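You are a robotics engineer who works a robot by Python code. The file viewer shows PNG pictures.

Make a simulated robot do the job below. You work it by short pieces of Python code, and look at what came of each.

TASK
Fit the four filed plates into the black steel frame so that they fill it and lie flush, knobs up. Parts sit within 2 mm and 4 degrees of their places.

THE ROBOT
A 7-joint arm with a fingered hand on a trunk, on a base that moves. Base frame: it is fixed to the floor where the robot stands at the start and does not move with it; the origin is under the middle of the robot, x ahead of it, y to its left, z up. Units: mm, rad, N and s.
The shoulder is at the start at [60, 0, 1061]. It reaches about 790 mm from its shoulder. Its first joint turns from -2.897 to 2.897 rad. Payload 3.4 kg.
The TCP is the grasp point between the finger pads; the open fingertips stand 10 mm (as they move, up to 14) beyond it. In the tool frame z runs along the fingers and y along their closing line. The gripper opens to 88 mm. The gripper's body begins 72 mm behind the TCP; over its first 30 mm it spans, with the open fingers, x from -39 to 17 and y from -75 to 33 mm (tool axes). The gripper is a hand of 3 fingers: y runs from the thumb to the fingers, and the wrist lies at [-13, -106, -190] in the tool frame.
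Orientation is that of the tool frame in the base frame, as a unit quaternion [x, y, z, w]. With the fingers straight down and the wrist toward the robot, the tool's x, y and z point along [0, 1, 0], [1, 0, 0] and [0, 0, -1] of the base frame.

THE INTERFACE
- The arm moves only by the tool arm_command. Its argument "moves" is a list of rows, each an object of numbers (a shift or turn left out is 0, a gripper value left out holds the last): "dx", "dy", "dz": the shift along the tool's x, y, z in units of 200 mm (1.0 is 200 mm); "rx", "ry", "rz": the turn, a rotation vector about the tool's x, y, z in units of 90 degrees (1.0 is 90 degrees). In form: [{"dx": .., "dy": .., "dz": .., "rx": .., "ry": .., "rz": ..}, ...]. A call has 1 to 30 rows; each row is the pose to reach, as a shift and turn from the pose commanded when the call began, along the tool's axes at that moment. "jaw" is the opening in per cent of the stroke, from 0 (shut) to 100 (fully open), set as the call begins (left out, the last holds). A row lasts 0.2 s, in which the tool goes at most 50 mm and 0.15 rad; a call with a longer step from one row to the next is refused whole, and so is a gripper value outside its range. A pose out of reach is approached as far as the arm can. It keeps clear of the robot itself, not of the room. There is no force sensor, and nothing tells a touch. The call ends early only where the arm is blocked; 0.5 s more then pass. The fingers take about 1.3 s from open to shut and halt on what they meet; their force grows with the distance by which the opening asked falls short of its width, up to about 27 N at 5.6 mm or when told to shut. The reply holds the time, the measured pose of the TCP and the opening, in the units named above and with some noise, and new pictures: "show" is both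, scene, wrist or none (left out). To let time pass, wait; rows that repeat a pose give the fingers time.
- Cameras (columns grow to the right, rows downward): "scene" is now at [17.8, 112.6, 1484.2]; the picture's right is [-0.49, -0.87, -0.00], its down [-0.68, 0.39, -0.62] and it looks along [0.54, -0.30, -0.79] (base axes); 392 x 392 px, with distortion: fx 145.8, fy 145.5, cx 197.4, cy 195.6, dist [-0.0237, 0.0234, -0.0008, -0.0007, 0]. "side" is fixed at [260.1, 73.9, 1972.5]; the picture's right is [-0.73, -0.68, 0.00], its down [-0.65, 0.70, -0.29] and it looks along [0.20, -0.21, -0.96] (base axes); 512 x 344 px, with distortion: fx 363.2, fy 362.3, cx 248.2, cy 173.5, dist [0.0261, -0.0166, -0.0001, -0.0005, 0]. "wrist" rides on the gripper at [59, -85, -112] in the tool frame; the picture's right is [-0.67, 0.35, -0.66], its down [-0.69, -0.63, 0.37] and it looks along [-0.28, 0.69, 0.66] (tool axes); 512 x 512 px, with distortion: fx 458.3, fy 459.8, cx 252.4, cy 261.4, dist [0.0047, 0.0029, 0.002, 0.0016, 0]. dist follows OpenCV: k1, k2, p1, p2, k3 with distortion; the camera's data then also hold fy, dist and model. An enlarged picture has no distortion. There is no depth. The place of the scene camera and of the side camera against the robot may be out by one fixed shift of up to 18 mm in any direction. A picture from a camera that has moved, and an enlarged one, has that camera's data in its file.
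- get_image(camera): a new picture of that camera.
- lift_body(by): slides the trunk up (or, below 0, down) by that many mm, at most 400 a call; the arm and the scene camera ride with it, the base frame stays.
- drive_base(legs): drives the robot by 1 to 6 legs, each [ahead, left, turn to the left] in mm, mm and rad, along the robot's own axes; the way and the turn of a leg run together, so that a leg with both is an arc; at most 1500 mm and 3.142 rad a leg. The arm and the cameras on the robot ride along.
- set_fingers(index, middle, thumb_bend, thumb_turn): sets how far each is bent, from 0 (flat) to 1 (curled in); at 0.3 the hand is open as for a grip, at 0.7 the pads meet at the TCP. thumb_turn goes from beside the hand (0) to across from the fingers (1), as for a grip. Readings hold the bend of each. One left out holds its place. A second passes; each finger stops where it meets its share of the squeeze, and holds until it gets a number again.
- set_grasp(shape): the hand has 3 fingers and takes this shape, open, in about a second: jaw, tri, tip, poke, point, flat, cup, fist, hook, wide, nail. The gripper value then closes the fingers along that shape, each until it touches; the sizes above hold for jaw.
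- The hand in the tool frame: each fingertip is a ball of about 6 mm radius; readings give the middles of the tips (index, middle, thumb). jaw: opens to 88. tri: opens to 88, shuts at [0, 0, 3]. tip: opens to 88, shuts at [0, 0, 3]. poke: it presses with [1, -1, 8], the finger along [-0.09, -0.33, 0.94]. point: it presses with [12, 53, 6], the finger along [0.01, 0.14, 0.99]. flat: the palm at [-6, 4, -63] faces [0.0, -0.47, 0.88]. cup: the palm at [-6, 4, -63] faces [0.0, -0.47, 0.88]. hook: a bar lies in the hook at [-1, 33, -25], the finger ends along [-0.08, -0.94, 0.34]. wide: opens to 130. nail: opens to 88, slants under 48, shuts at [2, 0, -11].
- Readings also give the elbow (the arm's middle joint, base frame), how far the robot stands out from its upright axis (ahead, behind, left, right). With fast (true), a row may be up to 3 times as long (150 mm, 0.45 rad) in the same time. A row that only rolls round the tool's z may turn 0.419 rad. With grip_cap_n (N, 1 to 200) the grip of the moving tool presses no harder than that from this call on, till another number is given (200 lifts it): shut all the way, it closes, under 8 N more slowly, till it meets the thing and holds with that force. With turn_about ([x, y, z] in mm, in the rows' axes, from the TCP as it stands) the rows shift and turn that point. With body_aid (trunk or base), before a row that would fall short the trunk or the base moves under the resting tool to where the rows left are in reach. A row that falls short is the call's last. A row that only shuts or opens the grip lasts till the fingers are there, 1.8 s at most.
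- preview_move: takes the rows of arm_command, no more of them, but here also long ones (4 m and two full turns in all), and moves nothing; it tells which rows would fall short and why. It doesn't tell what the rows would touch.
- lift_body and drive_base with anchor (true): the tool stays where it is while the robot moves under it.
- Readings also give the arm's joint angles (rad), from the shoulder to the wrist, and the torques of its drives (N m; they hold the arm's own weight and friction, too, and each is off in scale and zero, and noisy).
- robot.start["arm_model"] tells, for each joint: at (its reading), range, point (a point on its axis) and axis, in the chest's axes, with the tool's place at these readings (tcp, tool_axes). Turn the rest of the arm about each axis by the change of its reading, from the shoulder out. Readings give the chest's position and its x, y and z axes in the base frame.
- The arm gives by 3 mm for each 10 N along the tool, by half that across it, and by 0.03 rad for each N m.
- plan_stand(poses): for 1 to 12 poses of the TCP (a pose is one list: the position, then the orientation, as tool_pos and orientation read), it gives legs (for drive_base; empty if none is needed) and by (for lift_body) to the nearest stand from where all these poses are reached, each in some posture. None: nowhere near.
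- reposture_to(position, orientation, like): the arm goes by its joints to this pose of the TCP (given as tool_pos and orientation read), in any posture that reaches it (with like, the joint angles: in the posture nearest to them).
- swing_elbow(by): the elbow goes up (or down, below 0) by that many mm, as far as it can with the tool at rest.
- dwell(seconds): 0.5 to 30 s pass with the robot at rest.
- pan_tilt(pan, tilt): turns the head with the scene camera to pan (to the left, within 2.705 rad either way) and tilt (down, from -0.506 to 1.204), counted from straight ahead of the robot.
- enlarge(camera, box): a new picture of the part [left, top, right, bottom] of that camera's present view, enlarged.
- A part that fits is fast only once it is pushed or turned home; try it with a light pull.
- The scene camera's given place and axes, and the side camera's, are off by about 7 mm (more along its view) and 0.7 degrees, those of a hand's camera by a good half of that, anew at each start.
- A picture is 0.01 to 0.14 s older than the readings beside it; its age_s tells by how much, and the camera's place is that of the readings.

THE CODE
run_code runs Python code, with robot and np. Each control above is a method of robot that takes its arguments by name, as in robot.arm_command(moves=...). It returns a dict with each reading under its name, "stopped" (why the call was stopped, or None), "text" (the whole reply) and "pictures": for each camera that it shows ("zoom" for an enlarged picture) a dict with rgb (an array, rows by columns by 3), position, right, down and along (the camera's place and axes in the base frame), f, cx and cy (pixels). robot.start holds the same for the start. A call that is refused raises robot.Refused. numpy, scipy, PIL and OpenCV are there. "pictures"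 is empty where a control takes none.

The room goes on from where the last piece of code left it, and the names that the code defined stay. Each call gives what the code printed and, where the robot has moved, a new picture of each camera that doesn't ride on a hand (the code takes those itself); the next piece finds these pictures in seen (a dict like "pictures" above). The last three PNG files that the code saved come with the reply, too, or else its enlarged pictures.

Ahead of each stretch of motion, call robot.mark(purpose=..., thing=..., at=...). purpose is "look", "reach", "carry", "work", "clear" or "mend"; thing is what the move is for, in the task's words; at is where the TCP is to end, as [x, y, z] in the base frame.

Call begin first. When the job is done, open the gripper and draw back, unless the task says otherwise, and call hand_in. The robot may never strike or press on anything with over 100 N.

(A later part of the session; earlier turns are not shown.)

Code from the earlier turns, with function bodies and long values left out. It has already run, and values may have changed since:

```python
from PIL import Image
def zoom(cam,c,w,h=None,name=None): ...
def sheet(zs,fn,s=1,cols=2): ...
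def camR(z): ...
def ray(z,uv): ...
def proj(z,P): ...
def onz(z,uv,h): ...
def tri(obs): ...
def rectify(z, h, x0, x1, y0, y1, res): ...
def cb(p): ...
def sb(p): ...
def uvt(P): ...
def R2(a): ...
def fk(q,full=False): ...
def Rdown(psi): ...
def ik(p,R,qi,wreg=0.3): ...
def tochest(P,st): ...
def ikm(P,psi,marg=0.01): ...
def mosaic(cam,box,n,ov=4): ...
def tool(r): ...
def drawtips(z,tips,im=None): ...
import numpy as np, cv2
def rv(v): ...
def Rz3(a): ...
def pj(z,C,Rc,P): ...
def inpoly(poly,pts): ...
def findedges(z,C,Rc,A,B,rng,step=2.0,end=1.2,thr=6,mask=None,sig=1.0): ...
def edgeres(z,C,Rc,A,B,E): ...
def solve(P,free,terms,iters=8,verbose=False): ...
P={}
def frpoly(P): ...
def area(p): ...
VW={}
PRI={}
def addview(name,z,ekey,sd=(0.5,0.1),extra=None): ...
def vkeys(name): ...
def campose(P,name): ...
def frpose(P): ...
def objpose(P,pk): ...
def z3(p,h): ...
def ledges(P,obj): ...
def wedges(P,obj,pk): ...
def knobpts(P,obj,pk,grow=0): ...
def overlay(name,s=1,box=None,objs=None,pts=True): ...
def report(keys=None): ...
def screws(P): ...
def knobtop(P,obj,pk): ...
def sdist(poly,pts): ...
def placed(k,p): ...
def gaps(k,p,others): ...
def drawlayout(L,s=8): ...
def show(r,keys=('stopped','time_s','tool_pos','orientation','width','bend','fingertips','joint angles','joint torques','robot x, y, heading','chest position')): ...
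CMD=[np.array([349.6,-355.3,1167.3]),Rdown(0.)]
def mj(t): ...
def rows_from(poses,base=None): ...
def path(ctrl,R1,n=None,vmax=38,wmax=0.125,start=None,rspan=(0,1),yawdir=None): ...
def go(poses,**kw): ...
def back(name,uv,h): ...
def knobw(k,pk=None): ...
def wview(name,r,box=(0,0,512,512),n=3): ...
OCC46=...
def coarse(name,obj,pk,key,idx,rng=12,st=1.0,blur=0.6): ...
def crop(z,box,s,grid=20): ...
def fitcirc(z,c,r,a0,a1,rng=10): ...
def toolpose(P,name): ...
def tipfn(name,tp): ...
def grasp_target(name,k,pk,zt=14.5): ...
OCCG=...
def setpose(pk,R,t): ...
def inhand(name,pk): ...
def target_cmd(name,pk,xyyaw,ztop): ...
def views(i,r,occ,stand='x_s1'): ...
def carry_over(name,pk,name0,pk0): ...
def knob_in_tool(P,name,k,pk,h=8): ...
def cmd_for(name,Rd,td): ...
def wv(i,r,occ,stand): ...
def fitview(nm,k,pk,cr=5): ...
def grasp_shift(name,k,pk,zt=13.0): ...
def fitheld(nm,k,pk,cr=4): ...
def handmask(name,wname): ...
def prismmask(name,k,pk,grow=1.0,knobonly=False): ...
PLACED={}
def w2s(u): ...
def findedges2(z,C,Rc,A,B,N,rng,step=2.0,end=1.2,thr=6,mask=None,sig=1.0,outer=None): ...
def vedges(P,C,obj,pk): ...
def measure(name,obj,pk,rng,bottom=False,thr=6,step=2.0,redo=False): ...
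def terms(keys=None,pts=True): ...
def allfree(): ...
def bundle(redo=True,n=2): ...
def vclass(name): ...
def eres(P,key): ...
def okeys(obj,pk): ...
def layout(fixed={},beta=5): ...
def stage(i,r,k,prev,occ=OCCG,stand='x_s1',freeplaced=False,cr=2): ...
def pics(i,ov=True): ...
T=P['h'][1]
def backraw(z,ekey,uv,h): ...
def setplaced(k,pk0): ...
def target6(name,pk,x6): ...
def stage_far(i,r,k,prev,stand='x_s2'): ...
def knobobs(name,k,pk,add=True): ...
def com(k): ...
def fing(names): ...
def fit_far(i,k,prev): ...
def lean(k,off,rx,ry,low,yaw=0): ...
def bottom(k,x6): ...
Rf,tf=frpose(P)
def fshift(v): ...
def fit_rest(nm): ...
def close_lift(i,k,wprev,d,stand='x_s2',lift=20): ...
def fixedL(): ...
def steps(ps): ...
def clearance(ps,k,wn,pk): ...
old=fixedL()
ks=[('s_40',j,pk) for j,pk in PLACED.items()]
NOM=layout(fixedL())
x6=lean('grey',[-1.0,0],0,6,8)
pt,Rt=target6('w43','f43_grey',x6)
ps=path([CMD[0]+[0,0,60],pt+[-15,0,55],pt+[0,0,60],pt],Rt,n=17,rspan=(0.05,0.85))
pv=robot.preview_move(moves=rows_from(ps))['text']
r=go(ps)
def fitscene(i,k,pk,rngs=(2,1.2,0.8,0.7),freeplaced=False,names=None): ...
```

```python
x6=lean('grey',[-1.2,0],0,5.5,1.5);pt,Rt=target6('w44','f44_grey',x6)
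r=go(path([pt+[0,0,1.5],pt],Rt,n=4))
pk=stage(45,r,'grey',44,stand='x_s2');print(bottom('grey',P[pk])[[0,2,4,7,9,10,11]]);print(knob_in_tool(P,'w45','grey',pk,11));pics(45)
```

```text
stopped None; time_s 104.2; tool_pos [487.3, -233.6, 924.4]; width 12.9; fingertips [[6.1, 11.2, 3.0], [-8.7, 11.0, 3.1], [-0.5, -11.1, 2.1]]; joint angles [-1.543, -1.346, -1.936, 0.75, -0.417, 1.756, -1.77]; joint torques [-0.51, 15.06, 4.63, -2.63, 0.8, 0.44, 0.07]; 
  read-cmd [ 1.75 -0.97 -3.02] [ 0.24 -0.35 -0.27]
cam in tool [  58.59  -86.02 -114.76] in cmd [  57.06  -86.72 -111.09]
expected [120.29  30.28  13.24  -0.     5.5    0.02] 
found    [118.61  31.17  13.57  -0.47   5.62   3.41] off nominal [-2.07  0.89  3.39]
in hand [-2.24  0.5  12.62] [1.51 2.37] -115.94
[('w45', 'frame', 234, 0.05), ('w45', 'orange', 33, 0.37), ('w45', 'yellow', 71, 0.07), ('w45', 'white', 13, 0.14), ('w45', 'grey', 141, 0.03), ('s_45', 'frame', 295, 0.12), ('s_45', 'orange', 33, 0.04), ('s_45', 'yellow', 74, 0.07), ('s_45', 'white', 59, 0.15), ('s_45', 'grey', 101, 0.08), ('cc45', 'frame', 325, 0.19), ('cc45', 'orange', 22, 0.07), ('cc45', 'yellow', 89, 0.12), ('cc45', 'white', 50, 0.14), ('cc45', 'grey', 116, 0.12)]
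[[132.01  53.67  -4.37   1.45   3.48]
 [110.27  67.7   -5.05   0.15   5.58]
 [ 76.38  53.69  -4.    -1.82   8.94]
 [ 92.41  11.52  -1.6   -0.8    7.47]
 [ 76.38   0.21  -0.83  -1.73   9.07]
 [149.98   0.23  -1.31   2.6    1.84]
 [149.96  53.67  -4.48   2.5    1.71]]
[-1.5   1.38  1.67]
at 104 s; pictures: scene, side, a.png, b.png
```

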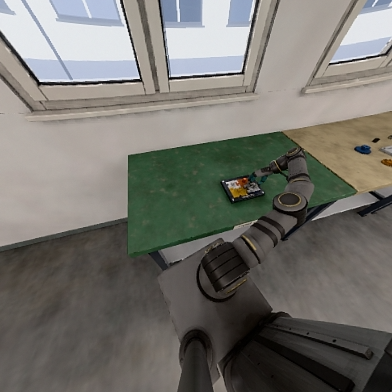

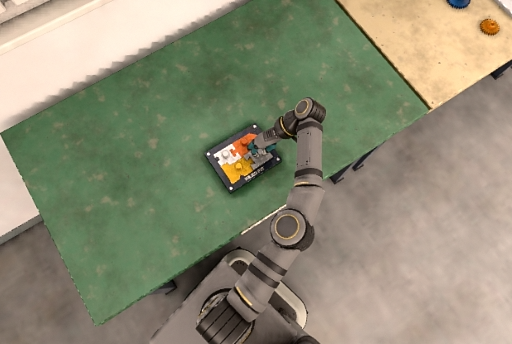

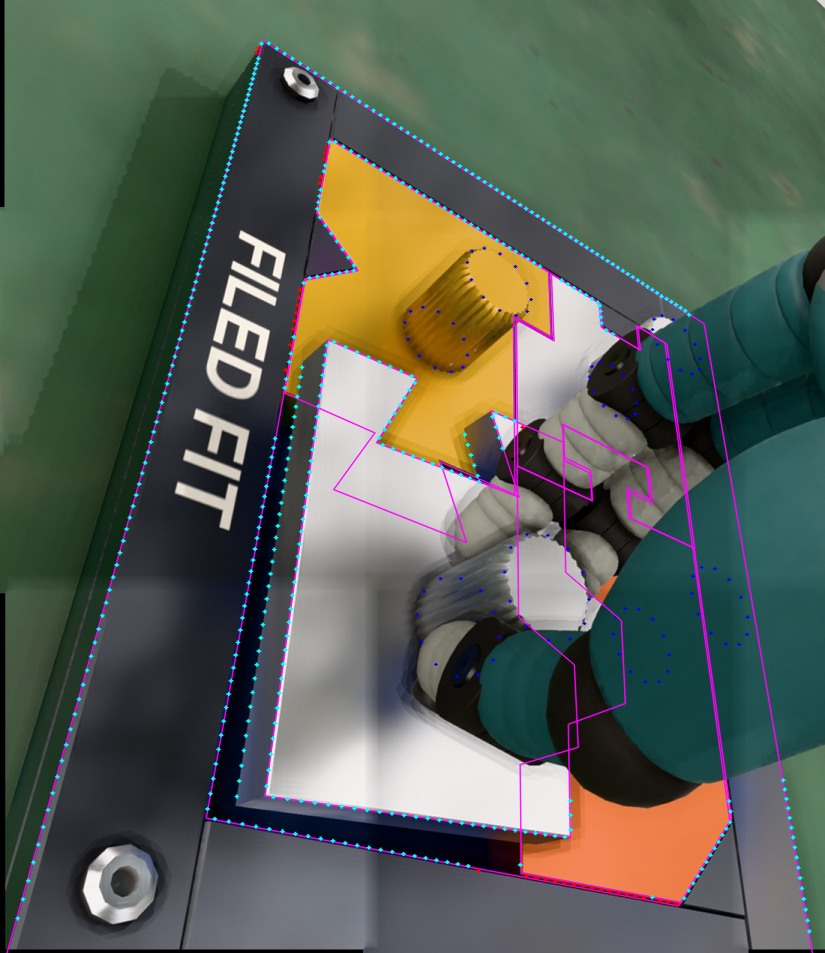

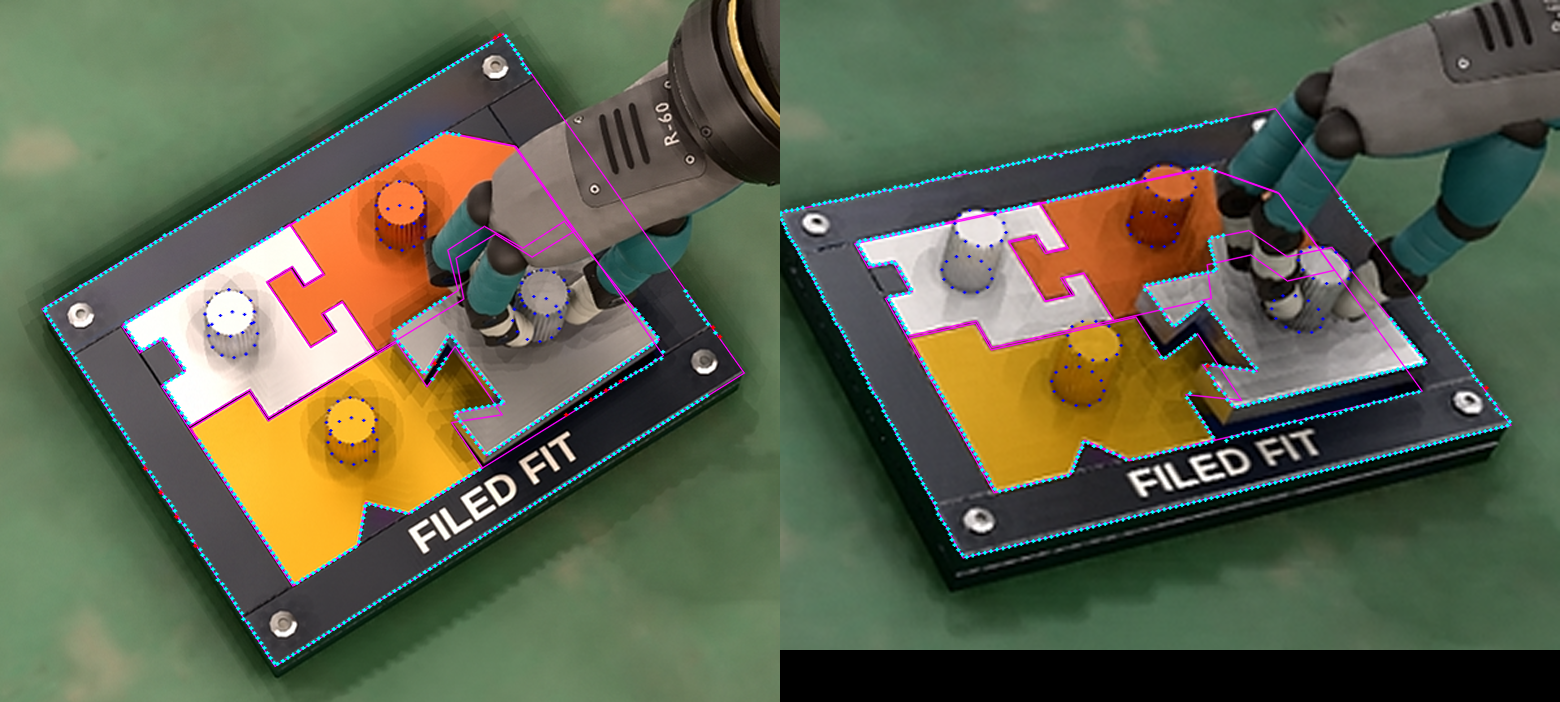

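```python
xa=lean('grey',[-2.0,1.6],3.5,5.5,1.0,yaw=1.0);xb=lean('grey',[-2.0,1.6],3.5,5.5,-2.4,yaw=1.0);xc=lean('grey',[1.2,-0.7],3.5,5.5,-2.5,yaw=0.3)
print(bottom('grey',xb)[[0,2,4,7,9,10,11]])
pa,pb,pc_=[target6('w45','f45_grey',x) for x in (xa,xb,xc)]
ps=path([pa[0]],pa[1],n=2);ps+=path([pb[0]],pb[1],n=2,start=ps[-1]);ps+=path([pc_[0]],pc_[1],n=3,start=ps[-1])
r=go(ps)
pk=stage(46,r,'grey',45,stand='x_s2');print(bottom('grey',P[pk])[[0,2,4,7,9,10,11]]);print(knob_in_tool(P,'w46','grey',pk,11));pics(46)
```

```text
[[132.01  53.67  -2.39   1.78   2.65]
 [110.27  67.7   -2.49   1.31   5.59]
 [ 76.38  53.69  -2.13   0.65   7.92]
 [ 92.41  11.52  -1.6    1.06   3.76]
 [ 76.38   0.21  -1.36   0.76   4.57]
 [149.98   0.23  -1.7    2.26  -2.4 ]
 [149.96  53.67  -2.48   2.15   0.95]]
stopped None; time_s 105.8; tool_pos [483.8, -236.0, 923.2]; width 14.2; fingertips [[5.8, 11.1, 2.6], [-9.8, 11.2, 2.1], [-0.5, -11.1, 2.1]]; joint angles [-1.435, -1.333, -1.904, 0.888, -0.396, 1.648, -1.768]; joint torques [1.07, 15.61, 5.35, -2.36, 0.61, 0.24, 0.12]; 
  read-cmd [ 2.12 -0.29 -1.54] [ 0.11 -0.24  0.1 ]
cam in tool [  59.31  -86.66 -113.36] in cmd [  57.48  -86.35 -111.24]
expected [122.69  29.06  11.06   3.5    5.5    0.32] 
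found    [121.56  29.09  11.5    7.09   6.1   -0.19] off nominal [ 0.88 -1.19 -0.21]
in hand [-2.9   0.93 12.21] [4.4 0.2] -115.37
[('w46', 'frame', 185, 0.04), ('w46', 'orange', 25, 0.1), ('w46', 'yellow', 75, 0.06), ('w46', 'white', 15, 0.14), ('w46', 'grey', 98, 0.03), ('s_46', 'frame', 291, 0.11), ('s_46', 'orange', 39, 0.04), ('s_46', 'yellow', 78, 0.07), ('s_46', 'white', 59, 0.15), ('s_46', 'grey', 100, 0.12), ('cc46', 'frame', 293, 0.19), ('cc46', 'orange', 25, 0.11), ('cc46', 'yellow', 91, 0.13), ('cc46', 'white', 50, 0.12), ('cc46', 'grey', 123, 0.15)]
[[132.01  53.67   0.15  -0.29   4.31]
 [110.27  67.7    0.42  -0.46   8.35]
 [ 76.38  53.69   0.47  -0.45  10.23]
 [ 92.41  11.52  -0.06  -0.08   3.35]
 [ 76.38   0.21  -0.08  -0.04   3.66]
 [149.98   0.23  -0.5    0.17  -4.16]
 [149.96  53.67   0.05  -0.24   2.4 ]]
[-1.61  1.4   1.28]
at 106 s; pictures: scene, side, a.png, b.png
```

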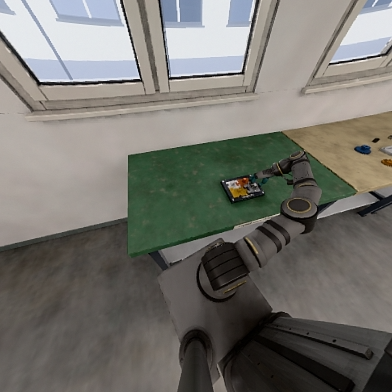

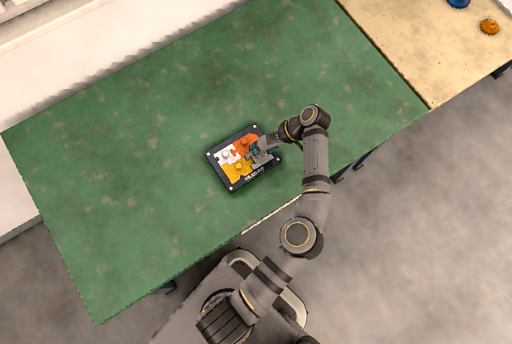

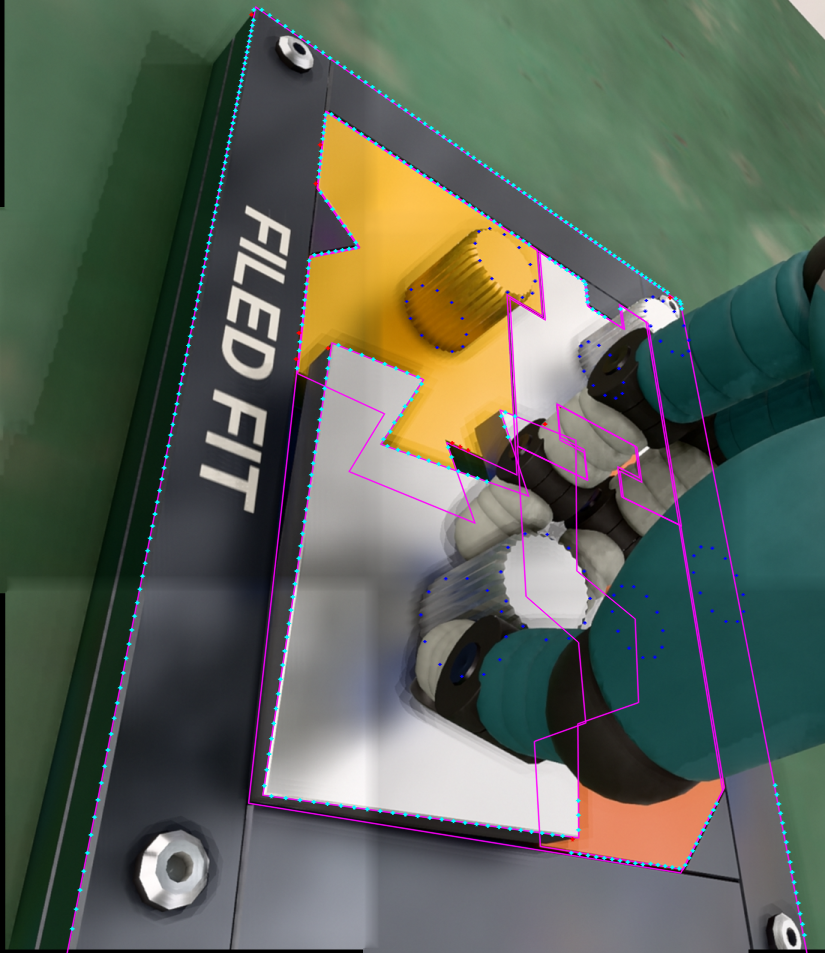

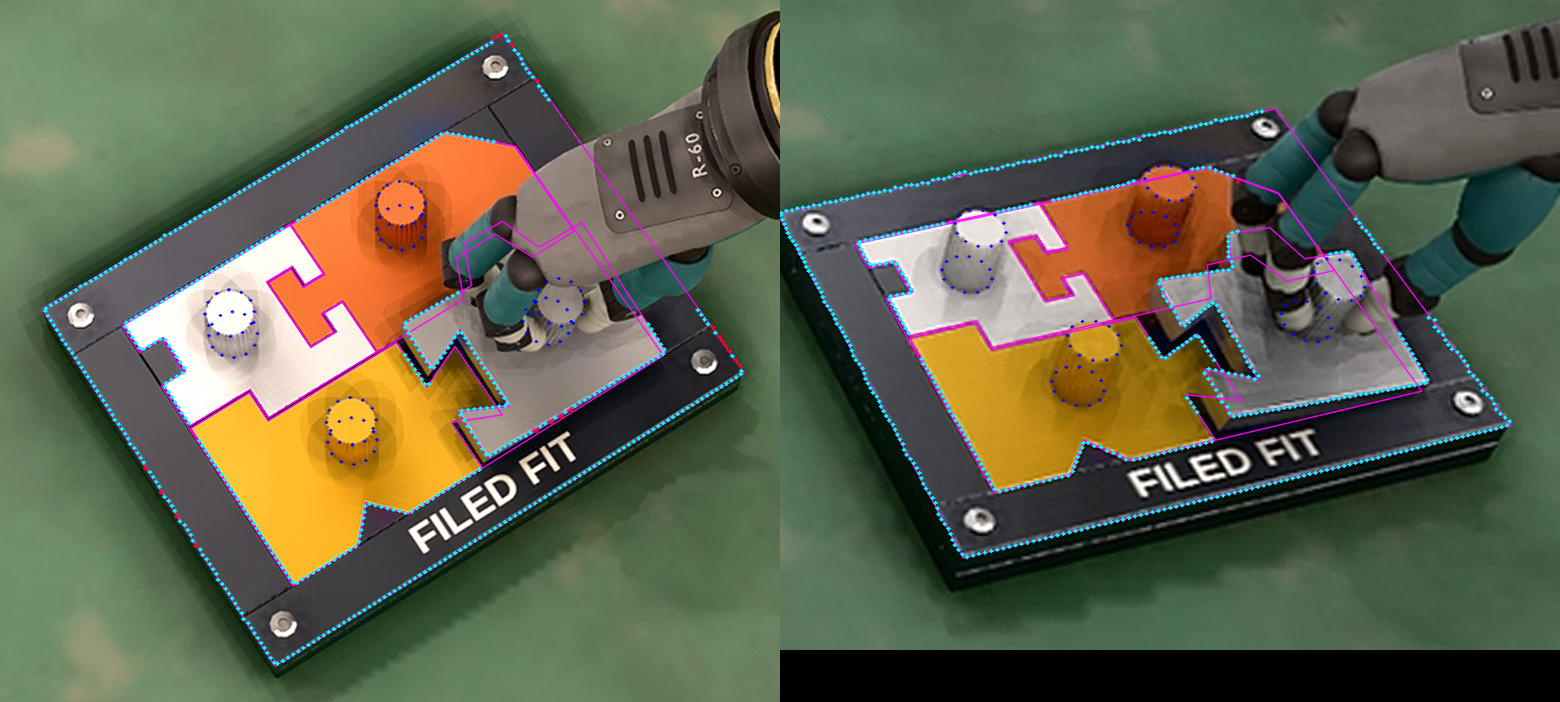

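```python
xa=lean('grey',[-0.1,0.0],2.5,3.5,-4.2);xb=lean('grey',[-0.1,0.1],0.7,0.7,-4.6)
pa,pb=[target6('w46','f46_grey',x) for x in (xa,xb)]
ps=path([pa[0]],pa[1],n=3);ps+=path([pb[0]],pb[1],n=2,start=ps[-1])
r=go(ps)
pk=stage(47,r,'grey',46,stand='x_s2');print(bottom('grey',P[pk])[[0,2,4,7,9,10,11]]);print(knob_in_tool(P,'w47','grey',pk,11));pics(47)
```

```text
stopped None; time_s 107.5; tool_pos [486.0, -234.0, 917.9]; width 14.4; fingertips [[5.4, 12.3, 3.5], [-9.5, 11.6, 2.1], [-0.5, -11.1, 2.1]]; joint angles [-1.485, -1.286, -1.951, 0.908, -0.463, 1.628, -1.702]; joint torques [1.17, 15.43, 4.81, -3.3, 0.26, -0.15, -0.04]; 
  read-cmd [ 1.36  0.38 -0.84] [ 0.37 -0.3  -0.21]
cam in tool [  57.45  -85.86 -113.3 ] in cmd [  56.84  -85.5  -111.77]
expected [120.68  30.27   5.09   0.7    0.7    0.02] 
found    [120.92  30.33   5.86  -0.21   1.56  -0.06] off nominal [ 0.25  0.06 -0.08]
in hand [-3.03  1.41 12.29] [ 3.27 -0.05] -115.58
[('w47', 'frame', 190, 0.04), ('w47', 'orange', 27, 0.08), ('w47', 'yellow', 70, 0.07), ('w47', 'white', 14, 0.14), ('w47', 'grey', 100, 0.03), ('s_47', 'frame', 273, 0.12), ('s_47', 'orange', 31, 0.03), ('s_47', 'yellow', 69, 0.07), ('s_47', 'white', 59, 0.15), ('s_47', 'grey', 94, 0.09), ('cc47', 'frame', 286, 0.19), ('cc47', 'orange', 26, 0.1), ('cc47', 'yellow', 66, 0.15), ('cc47', 'white', 50, 0.13), ('cc47', 'grey', 119, 0.14)]
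[[132.01  53.67   0.04   0.01  -3.5 ]
 [110.27  67.7    0.07   0.04  -2.96]
 [ 76.38  53.69   0.06   0.09  -1.99]
 [ 92.41  11.52  -0.     0.07  -2.27]
 [ 76.38   0.21  -0.01   0.09  -1.79]
 [149.98   0.23  -0.04  -0.02  -3.79]
 [149.96  53.67   0.03  -0.02  -3.99]]
[-1.95  1.83  1.33]
at 107 s; pictures: scene, side, a.png, b.png
```

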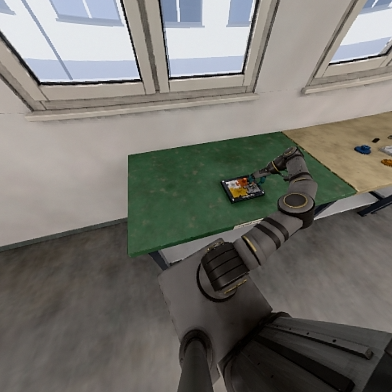

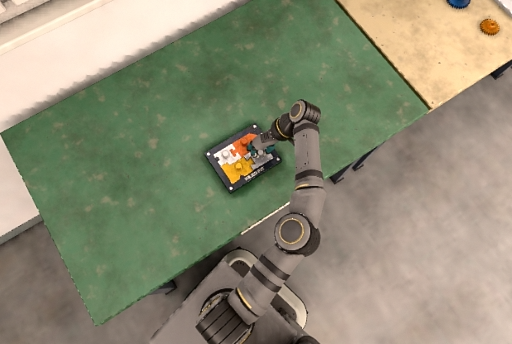

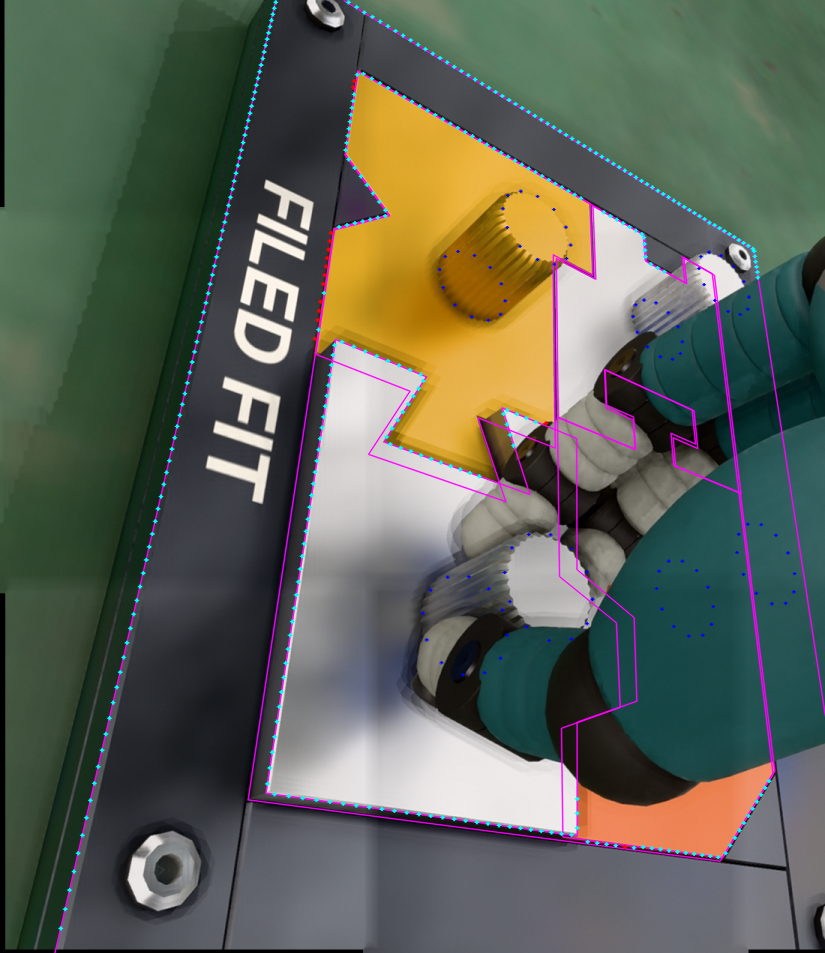

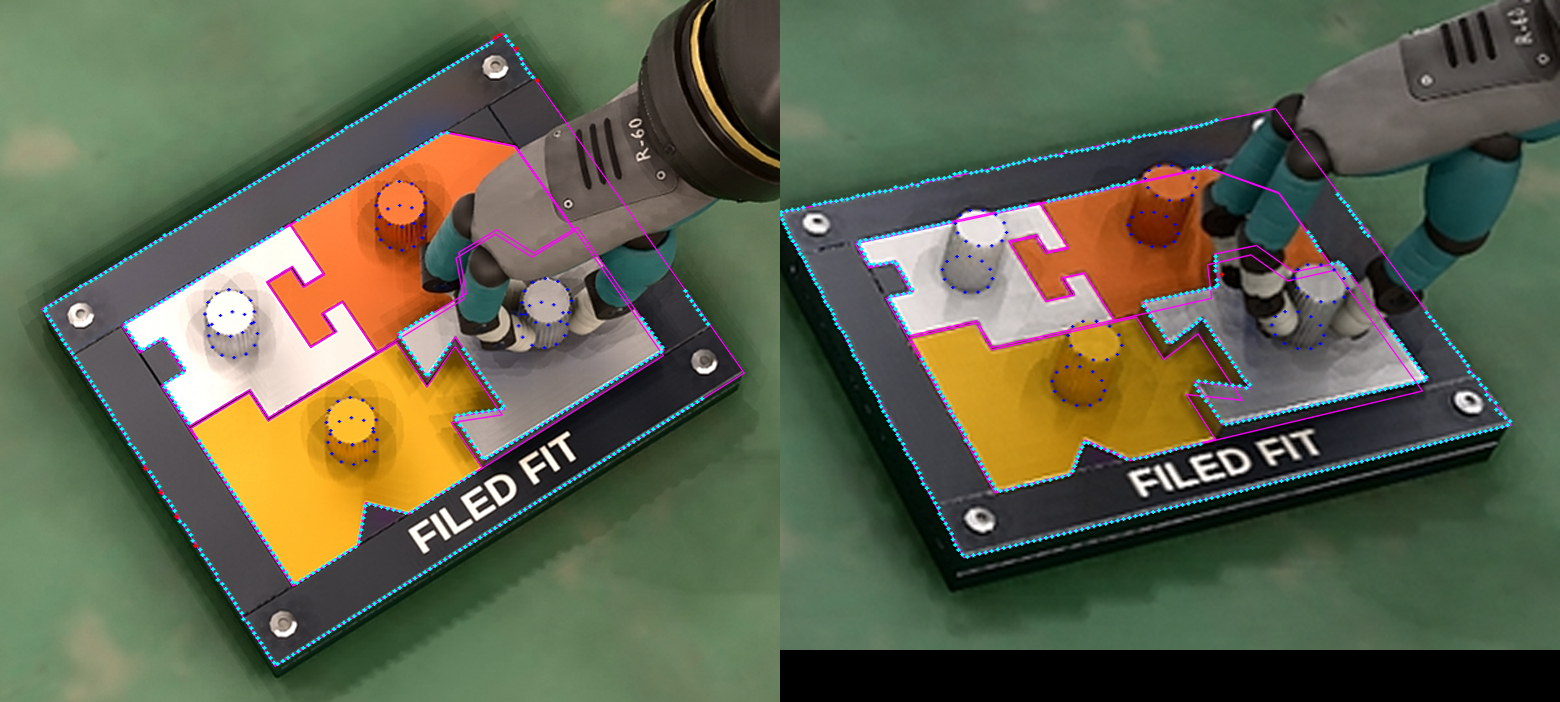

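```python
xb=lean('grey',[-0.2,0.0],0,0.2,-T-1.0);pb=target6('w47','f47_grey',xb);print(Rf.T@(pb[0]-CMD[0]))
r=go(path([pb[0]],pb[1],n=4))
pk=stage(48,r,'grey',47,stand='x_s2');print(bottom('grey',P[pk])[[0,2,4,7,9,10,11]]);pics(48,ov=False)
```

```text
[-0.71 -0.1  -6.31]
stopped None; time_s 108.7; tool_pos [486.8, -233.5, 911.8]; width 14.7; fingertips [[4.3, 10.4, 1.9], [-9.5, 11.6, 2.1], [-0.5, -11.1, 2.1]]; joint angles [-1.477, -1.264, -1.988, 0.956, -0.443, 1.58, -1.719]; joint torques [0.24, 13.21, 3.51, -2.31, 0.12, 0.04, 0.03]; 
  read-cmd [ 2.09  0.17 -0.63] [ 0.34 -0.28 -0.14]
cam in tool [  58.81  -88.06 -112.82] in cmd [  57.46  -87.37 -111.59]
expected [120.51  30.28  -0.46   0.     0.2    0.02] 
found    [120.97  30.55   0.43   0.39   0.57   0.08] off nominal [0.29 0.27 0.06]
in hand [-3.42  0.78 11.62] [ 3.41 -0.66] -115.53
[('w48', 'frame', 190, 0.03), ('w48', 'orange', 29, 0.09), ('w48', 'yellow', 71, 0.04), ('w48', 'white', 15, 0.13), ('w48', 'grey', 99, 0.07), ('s_48', 'frame', 270, 0.12), ('s_48', 'orange', 31, 0.03), ('s_48', 'yellow', 69, 0.11), ('s_48', 'white', 59, 0.15), ('s_48', 'grey', 92, 0.1), ('cc48', 'frame', 284, 0.2), ('cc48', 'orange', 28, 0.08), ('cc48', 'yellow', 65, 0.12), ('cc48', 'white', 50, 0.12), ('cc48', 'grey', 120, 0.21)]
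[[132.01  53.67   0.19   0.34  -8.49]
 [110.27  67.7    0.17   0.31  -8.18]
 [ 76.38  53.69   0.19   0.28  -7.94]
 [ 92.41  11.52   0.23   0.3   -8.39]
 [ 76.38   0.21   0.24   0.28  -8.3 ]
 [149.98   0.23   0.24   0.36  -9.03]
 [149.96  53.67   0.18   0.36  -8.67]]
at 109 s; pictures: scene, side, a.png, b.png
```

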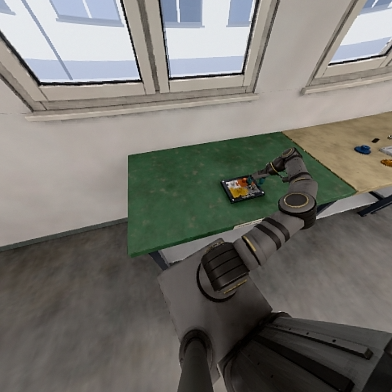

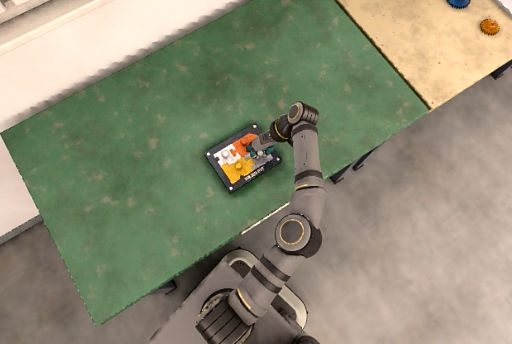

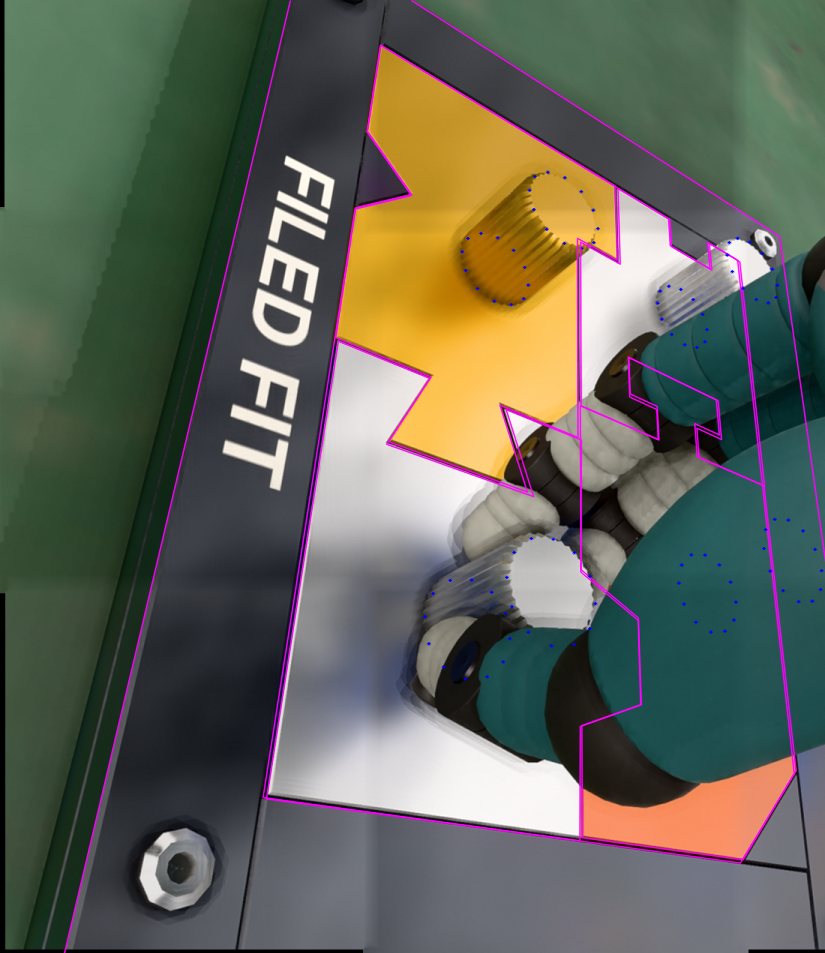

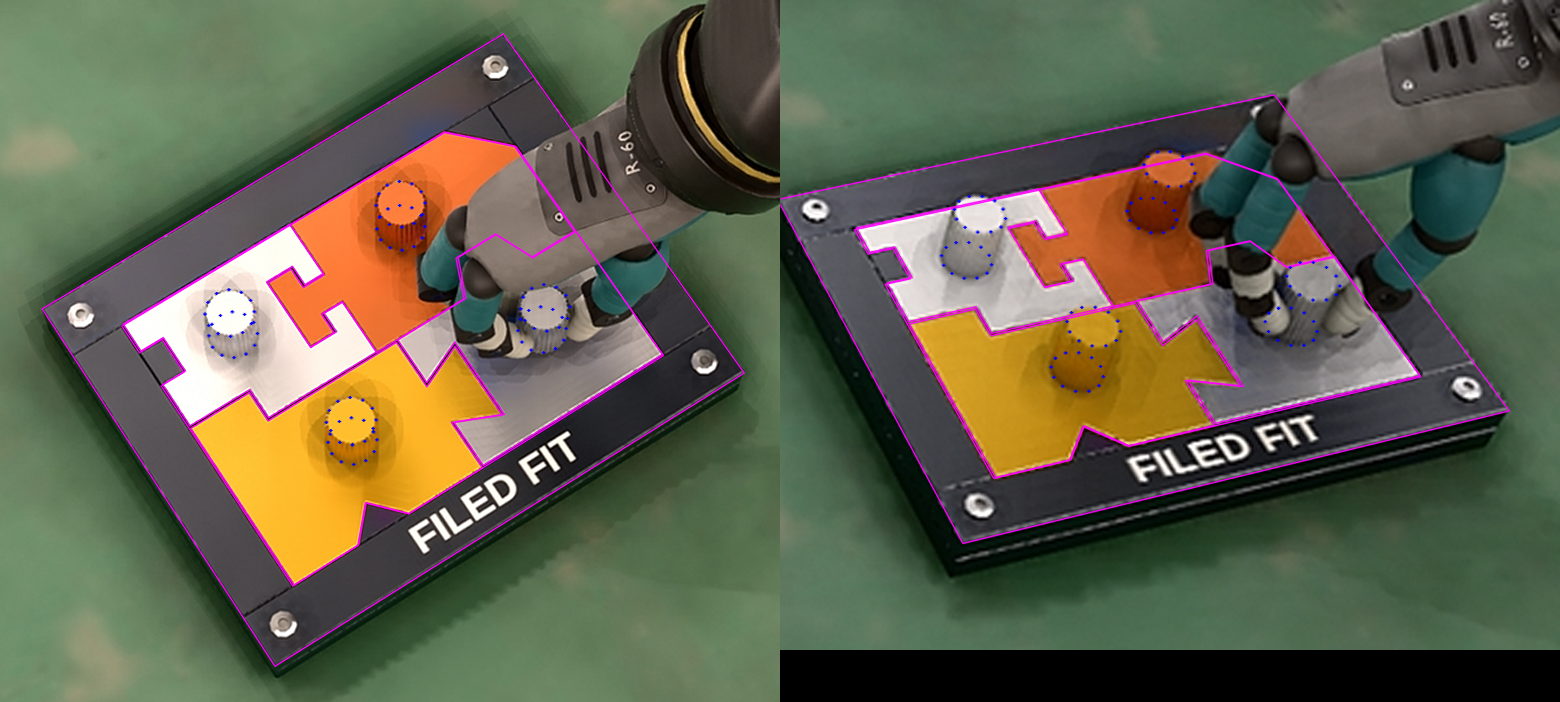

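```python
pt=np.array([390,-255,1030.]);Rt=Rdown(np.radians(40))
ps=[(CMD[0].copy(),CMD[1].copy())]*2+path([CMD[0]+[0,0,70],CMD[0]+[0,0,95],pt],Rt,rspan=(0.25,1),n=8);print(steps(ps),[np.round(p-CMD[0]).tolist() for p,_ in ps])
pv=robot.preview_move(moves=rows_from(ps))['text'];print(pv);assert 'every row' in pv
robot.mark(purpose='clear',thing='grey plate',at=[float(x) for x in pt])
r=go(ps,jaw=55)
views(49,r,OCC46,'x_s2')
setplaced('grey','f48_grey')
P['v_cc49'][:]=P['v_cc48'];coarse('cc49','frame','w_frame','v_cc49',[0,1],2,0.5);VW['w49']['mask']=None;coarse('w49','frame','w_frame','v_w49',[0,1],3,0.5)
for j,q in PLACED.items(): PRI[q]=(np.r_[P[q][:2],0.45,0,0,P[q][5]],np.array([3,3,3,3,3,3.]))
for it in range(2):
    keys,sd=fitscene(49,None,None,rngs=(1.2,0.8))
    for nm in('w49','s_49','cc49'):
        m=np.zeros(VW[nm]['z']['rgb'].shape[:2],np.uint8) if nm=='w49' else handmask(nm,'w49')
        for j,q in PLACED.items(): m|=prismmask(nm,j,q,0.8,True)
        VW[nm]['mask']=m
        for j,q in PLACED.items(): measure(nm,j,q,0.7)
    sd=solve(P,list(PLACED.values())+['v_w49','v_cc49'],terms(keys,False))
L=layout()
for j,q in PLACED.items(): print(j,'offset xy',P[q][:2]-L[j][:2],'height %.2f'%(P[q][2]-0.45),'tilt',P[q][3:5],'yaw %.2f'%P[q][5])
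sheet([VW['s_49']['z']['rgb'][60:600,100:700],cv2.resize(VW['cc49']['z']['rgb'][80:330,50:350],None,fx=2.2,fy=2.2,interpolation=cv2.INTER_CUBIC)],'a.png',s=1.2)
Image.fromarray(VW['w49']['z']['rgb']).resize((900,895)).save('b.png')
```

```text
(np.float64(29.145199453722036), 0.04275942882516592) [[0.0, 0.0, 0.0], [0.0, 0.0, 0.0], [-0.0, -0.0, 7.0], [-0.0, -0.0, 29.0], [-4.0, -1.0, 58.0], [-17.0, -4.0, 83.0], [-41.0, -9.0, 100.0], [-67.0, -15.0, 110.0], [-88.0, -20.0, 116.0], [-95.0, -21.0, 118.0]]
every row is in reach
fingertips at the last pose, as now bent (base frame): [[397.0, -246.0, 1026.0], [407.0, -256.0, 1026.0], [383.0, -263.0, 1026.0]]
stopped None; time_s 113.0; tool_pos [391.1, -256.6, 1027.5]; width 46.8; fingertips [[5.2, 29.4, 2.4], [-8.6, 30.4, 2.5], [0.3, -31.4, 1.9]]; joint angles [-1.164, -1.059, -1.841, 1.023, -0.353, 1.698, -1.649]; joint torques [-0.5, 11.68, 4.58, -2.59, 0.37, -0.03, 0.02]; 
  read-cmd [ 1.1 -1.6 -2.5] [ 0.16 -0.2   0.05]
cam in tool [  59.84  -86.08 -114.19] in cmd [  57.85  -86.83 -111.3 ]
orange offset xy [-0.24  0.  ] height -0.16 tilt [ 0.62 -0.07] yaw 0.21
yellow offset xy [ 0.15 -0.19] height -0.15 tilt [ 0.35 -0.06] yaw -0.00
white offset xy [0.31 0.36] height -0.60 tilt [-0.52  0.43] yaw 0.12
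grey offset xy [0.27 0.51] height -0.48 tilt [0.15 0.18] yaw 0.00
at 113 s; pictures: scene, side, a.png, b.png
```

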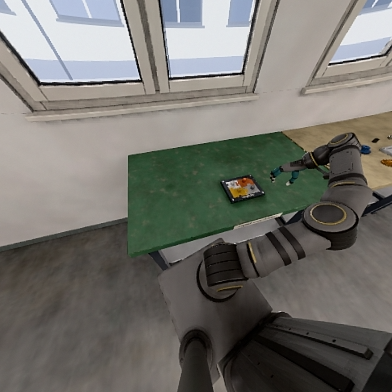

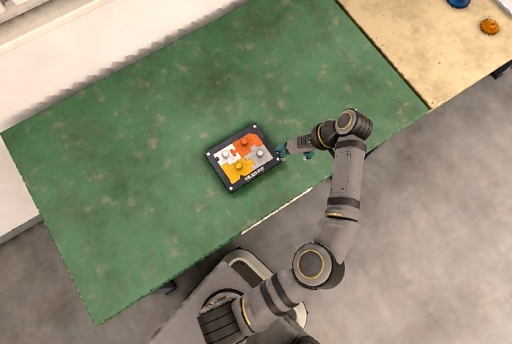

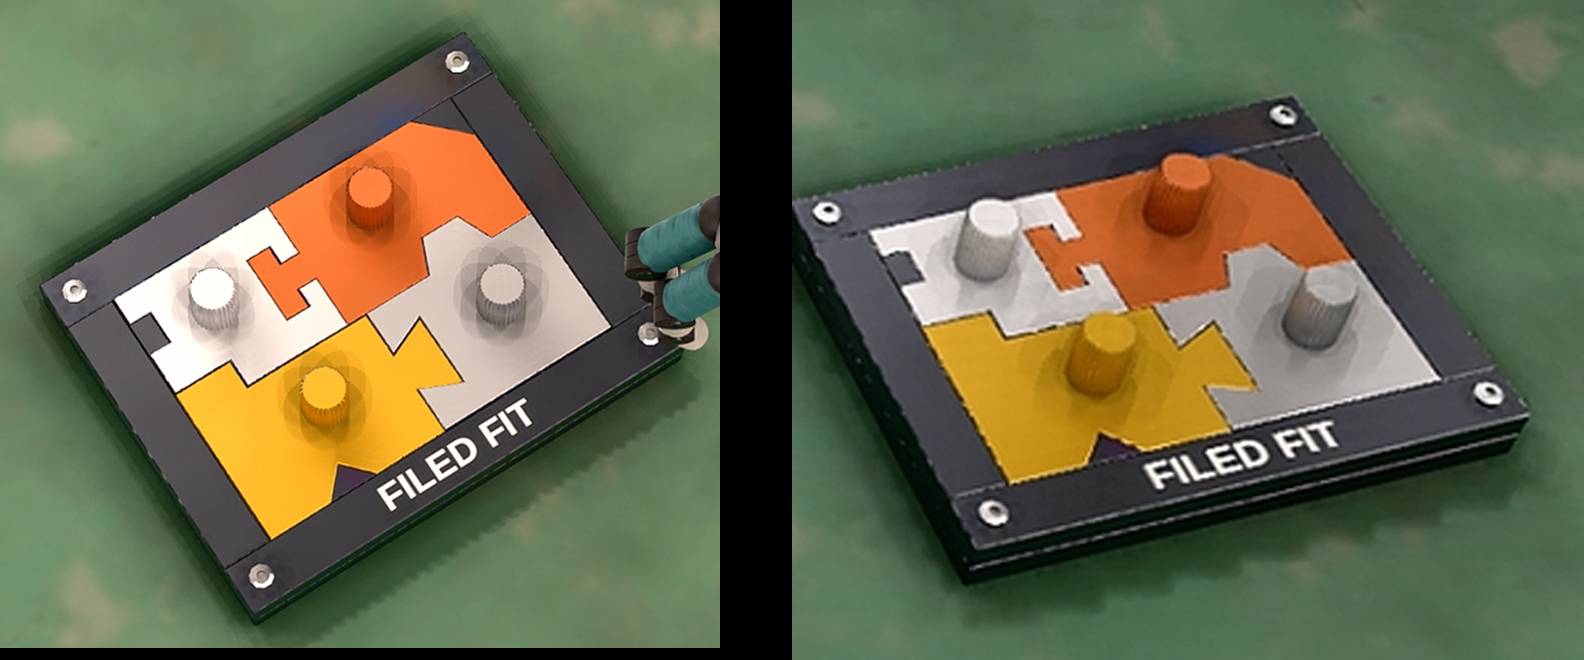

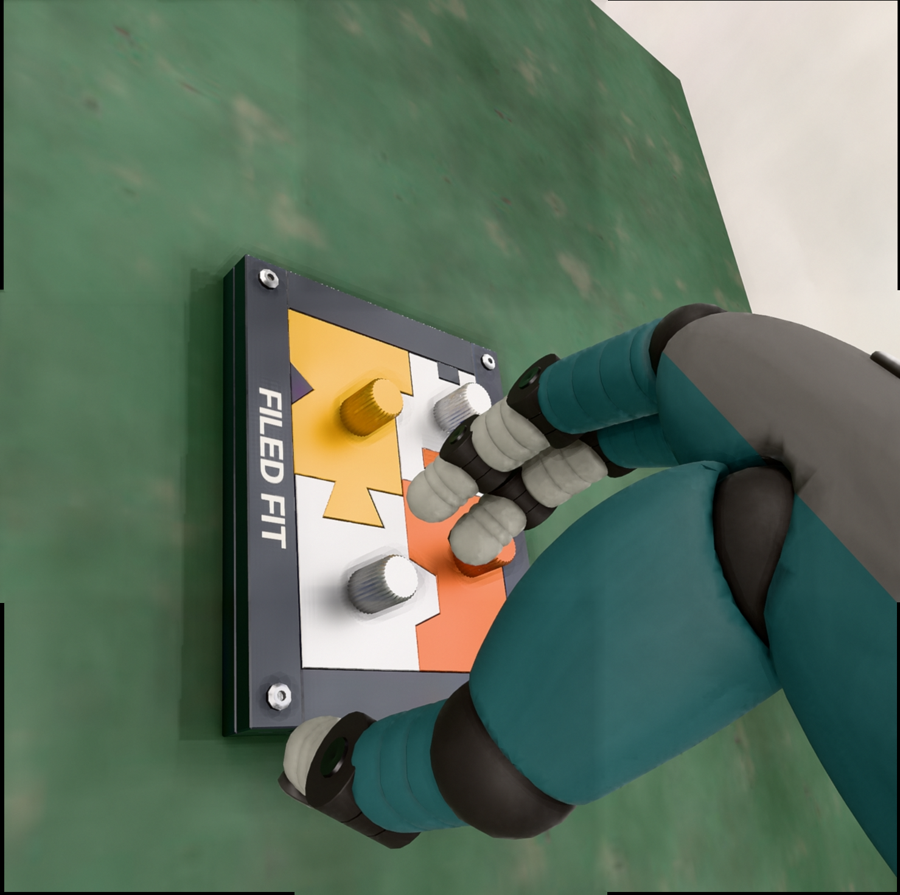

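Request:
hand_in()

```text
Handed in.
```

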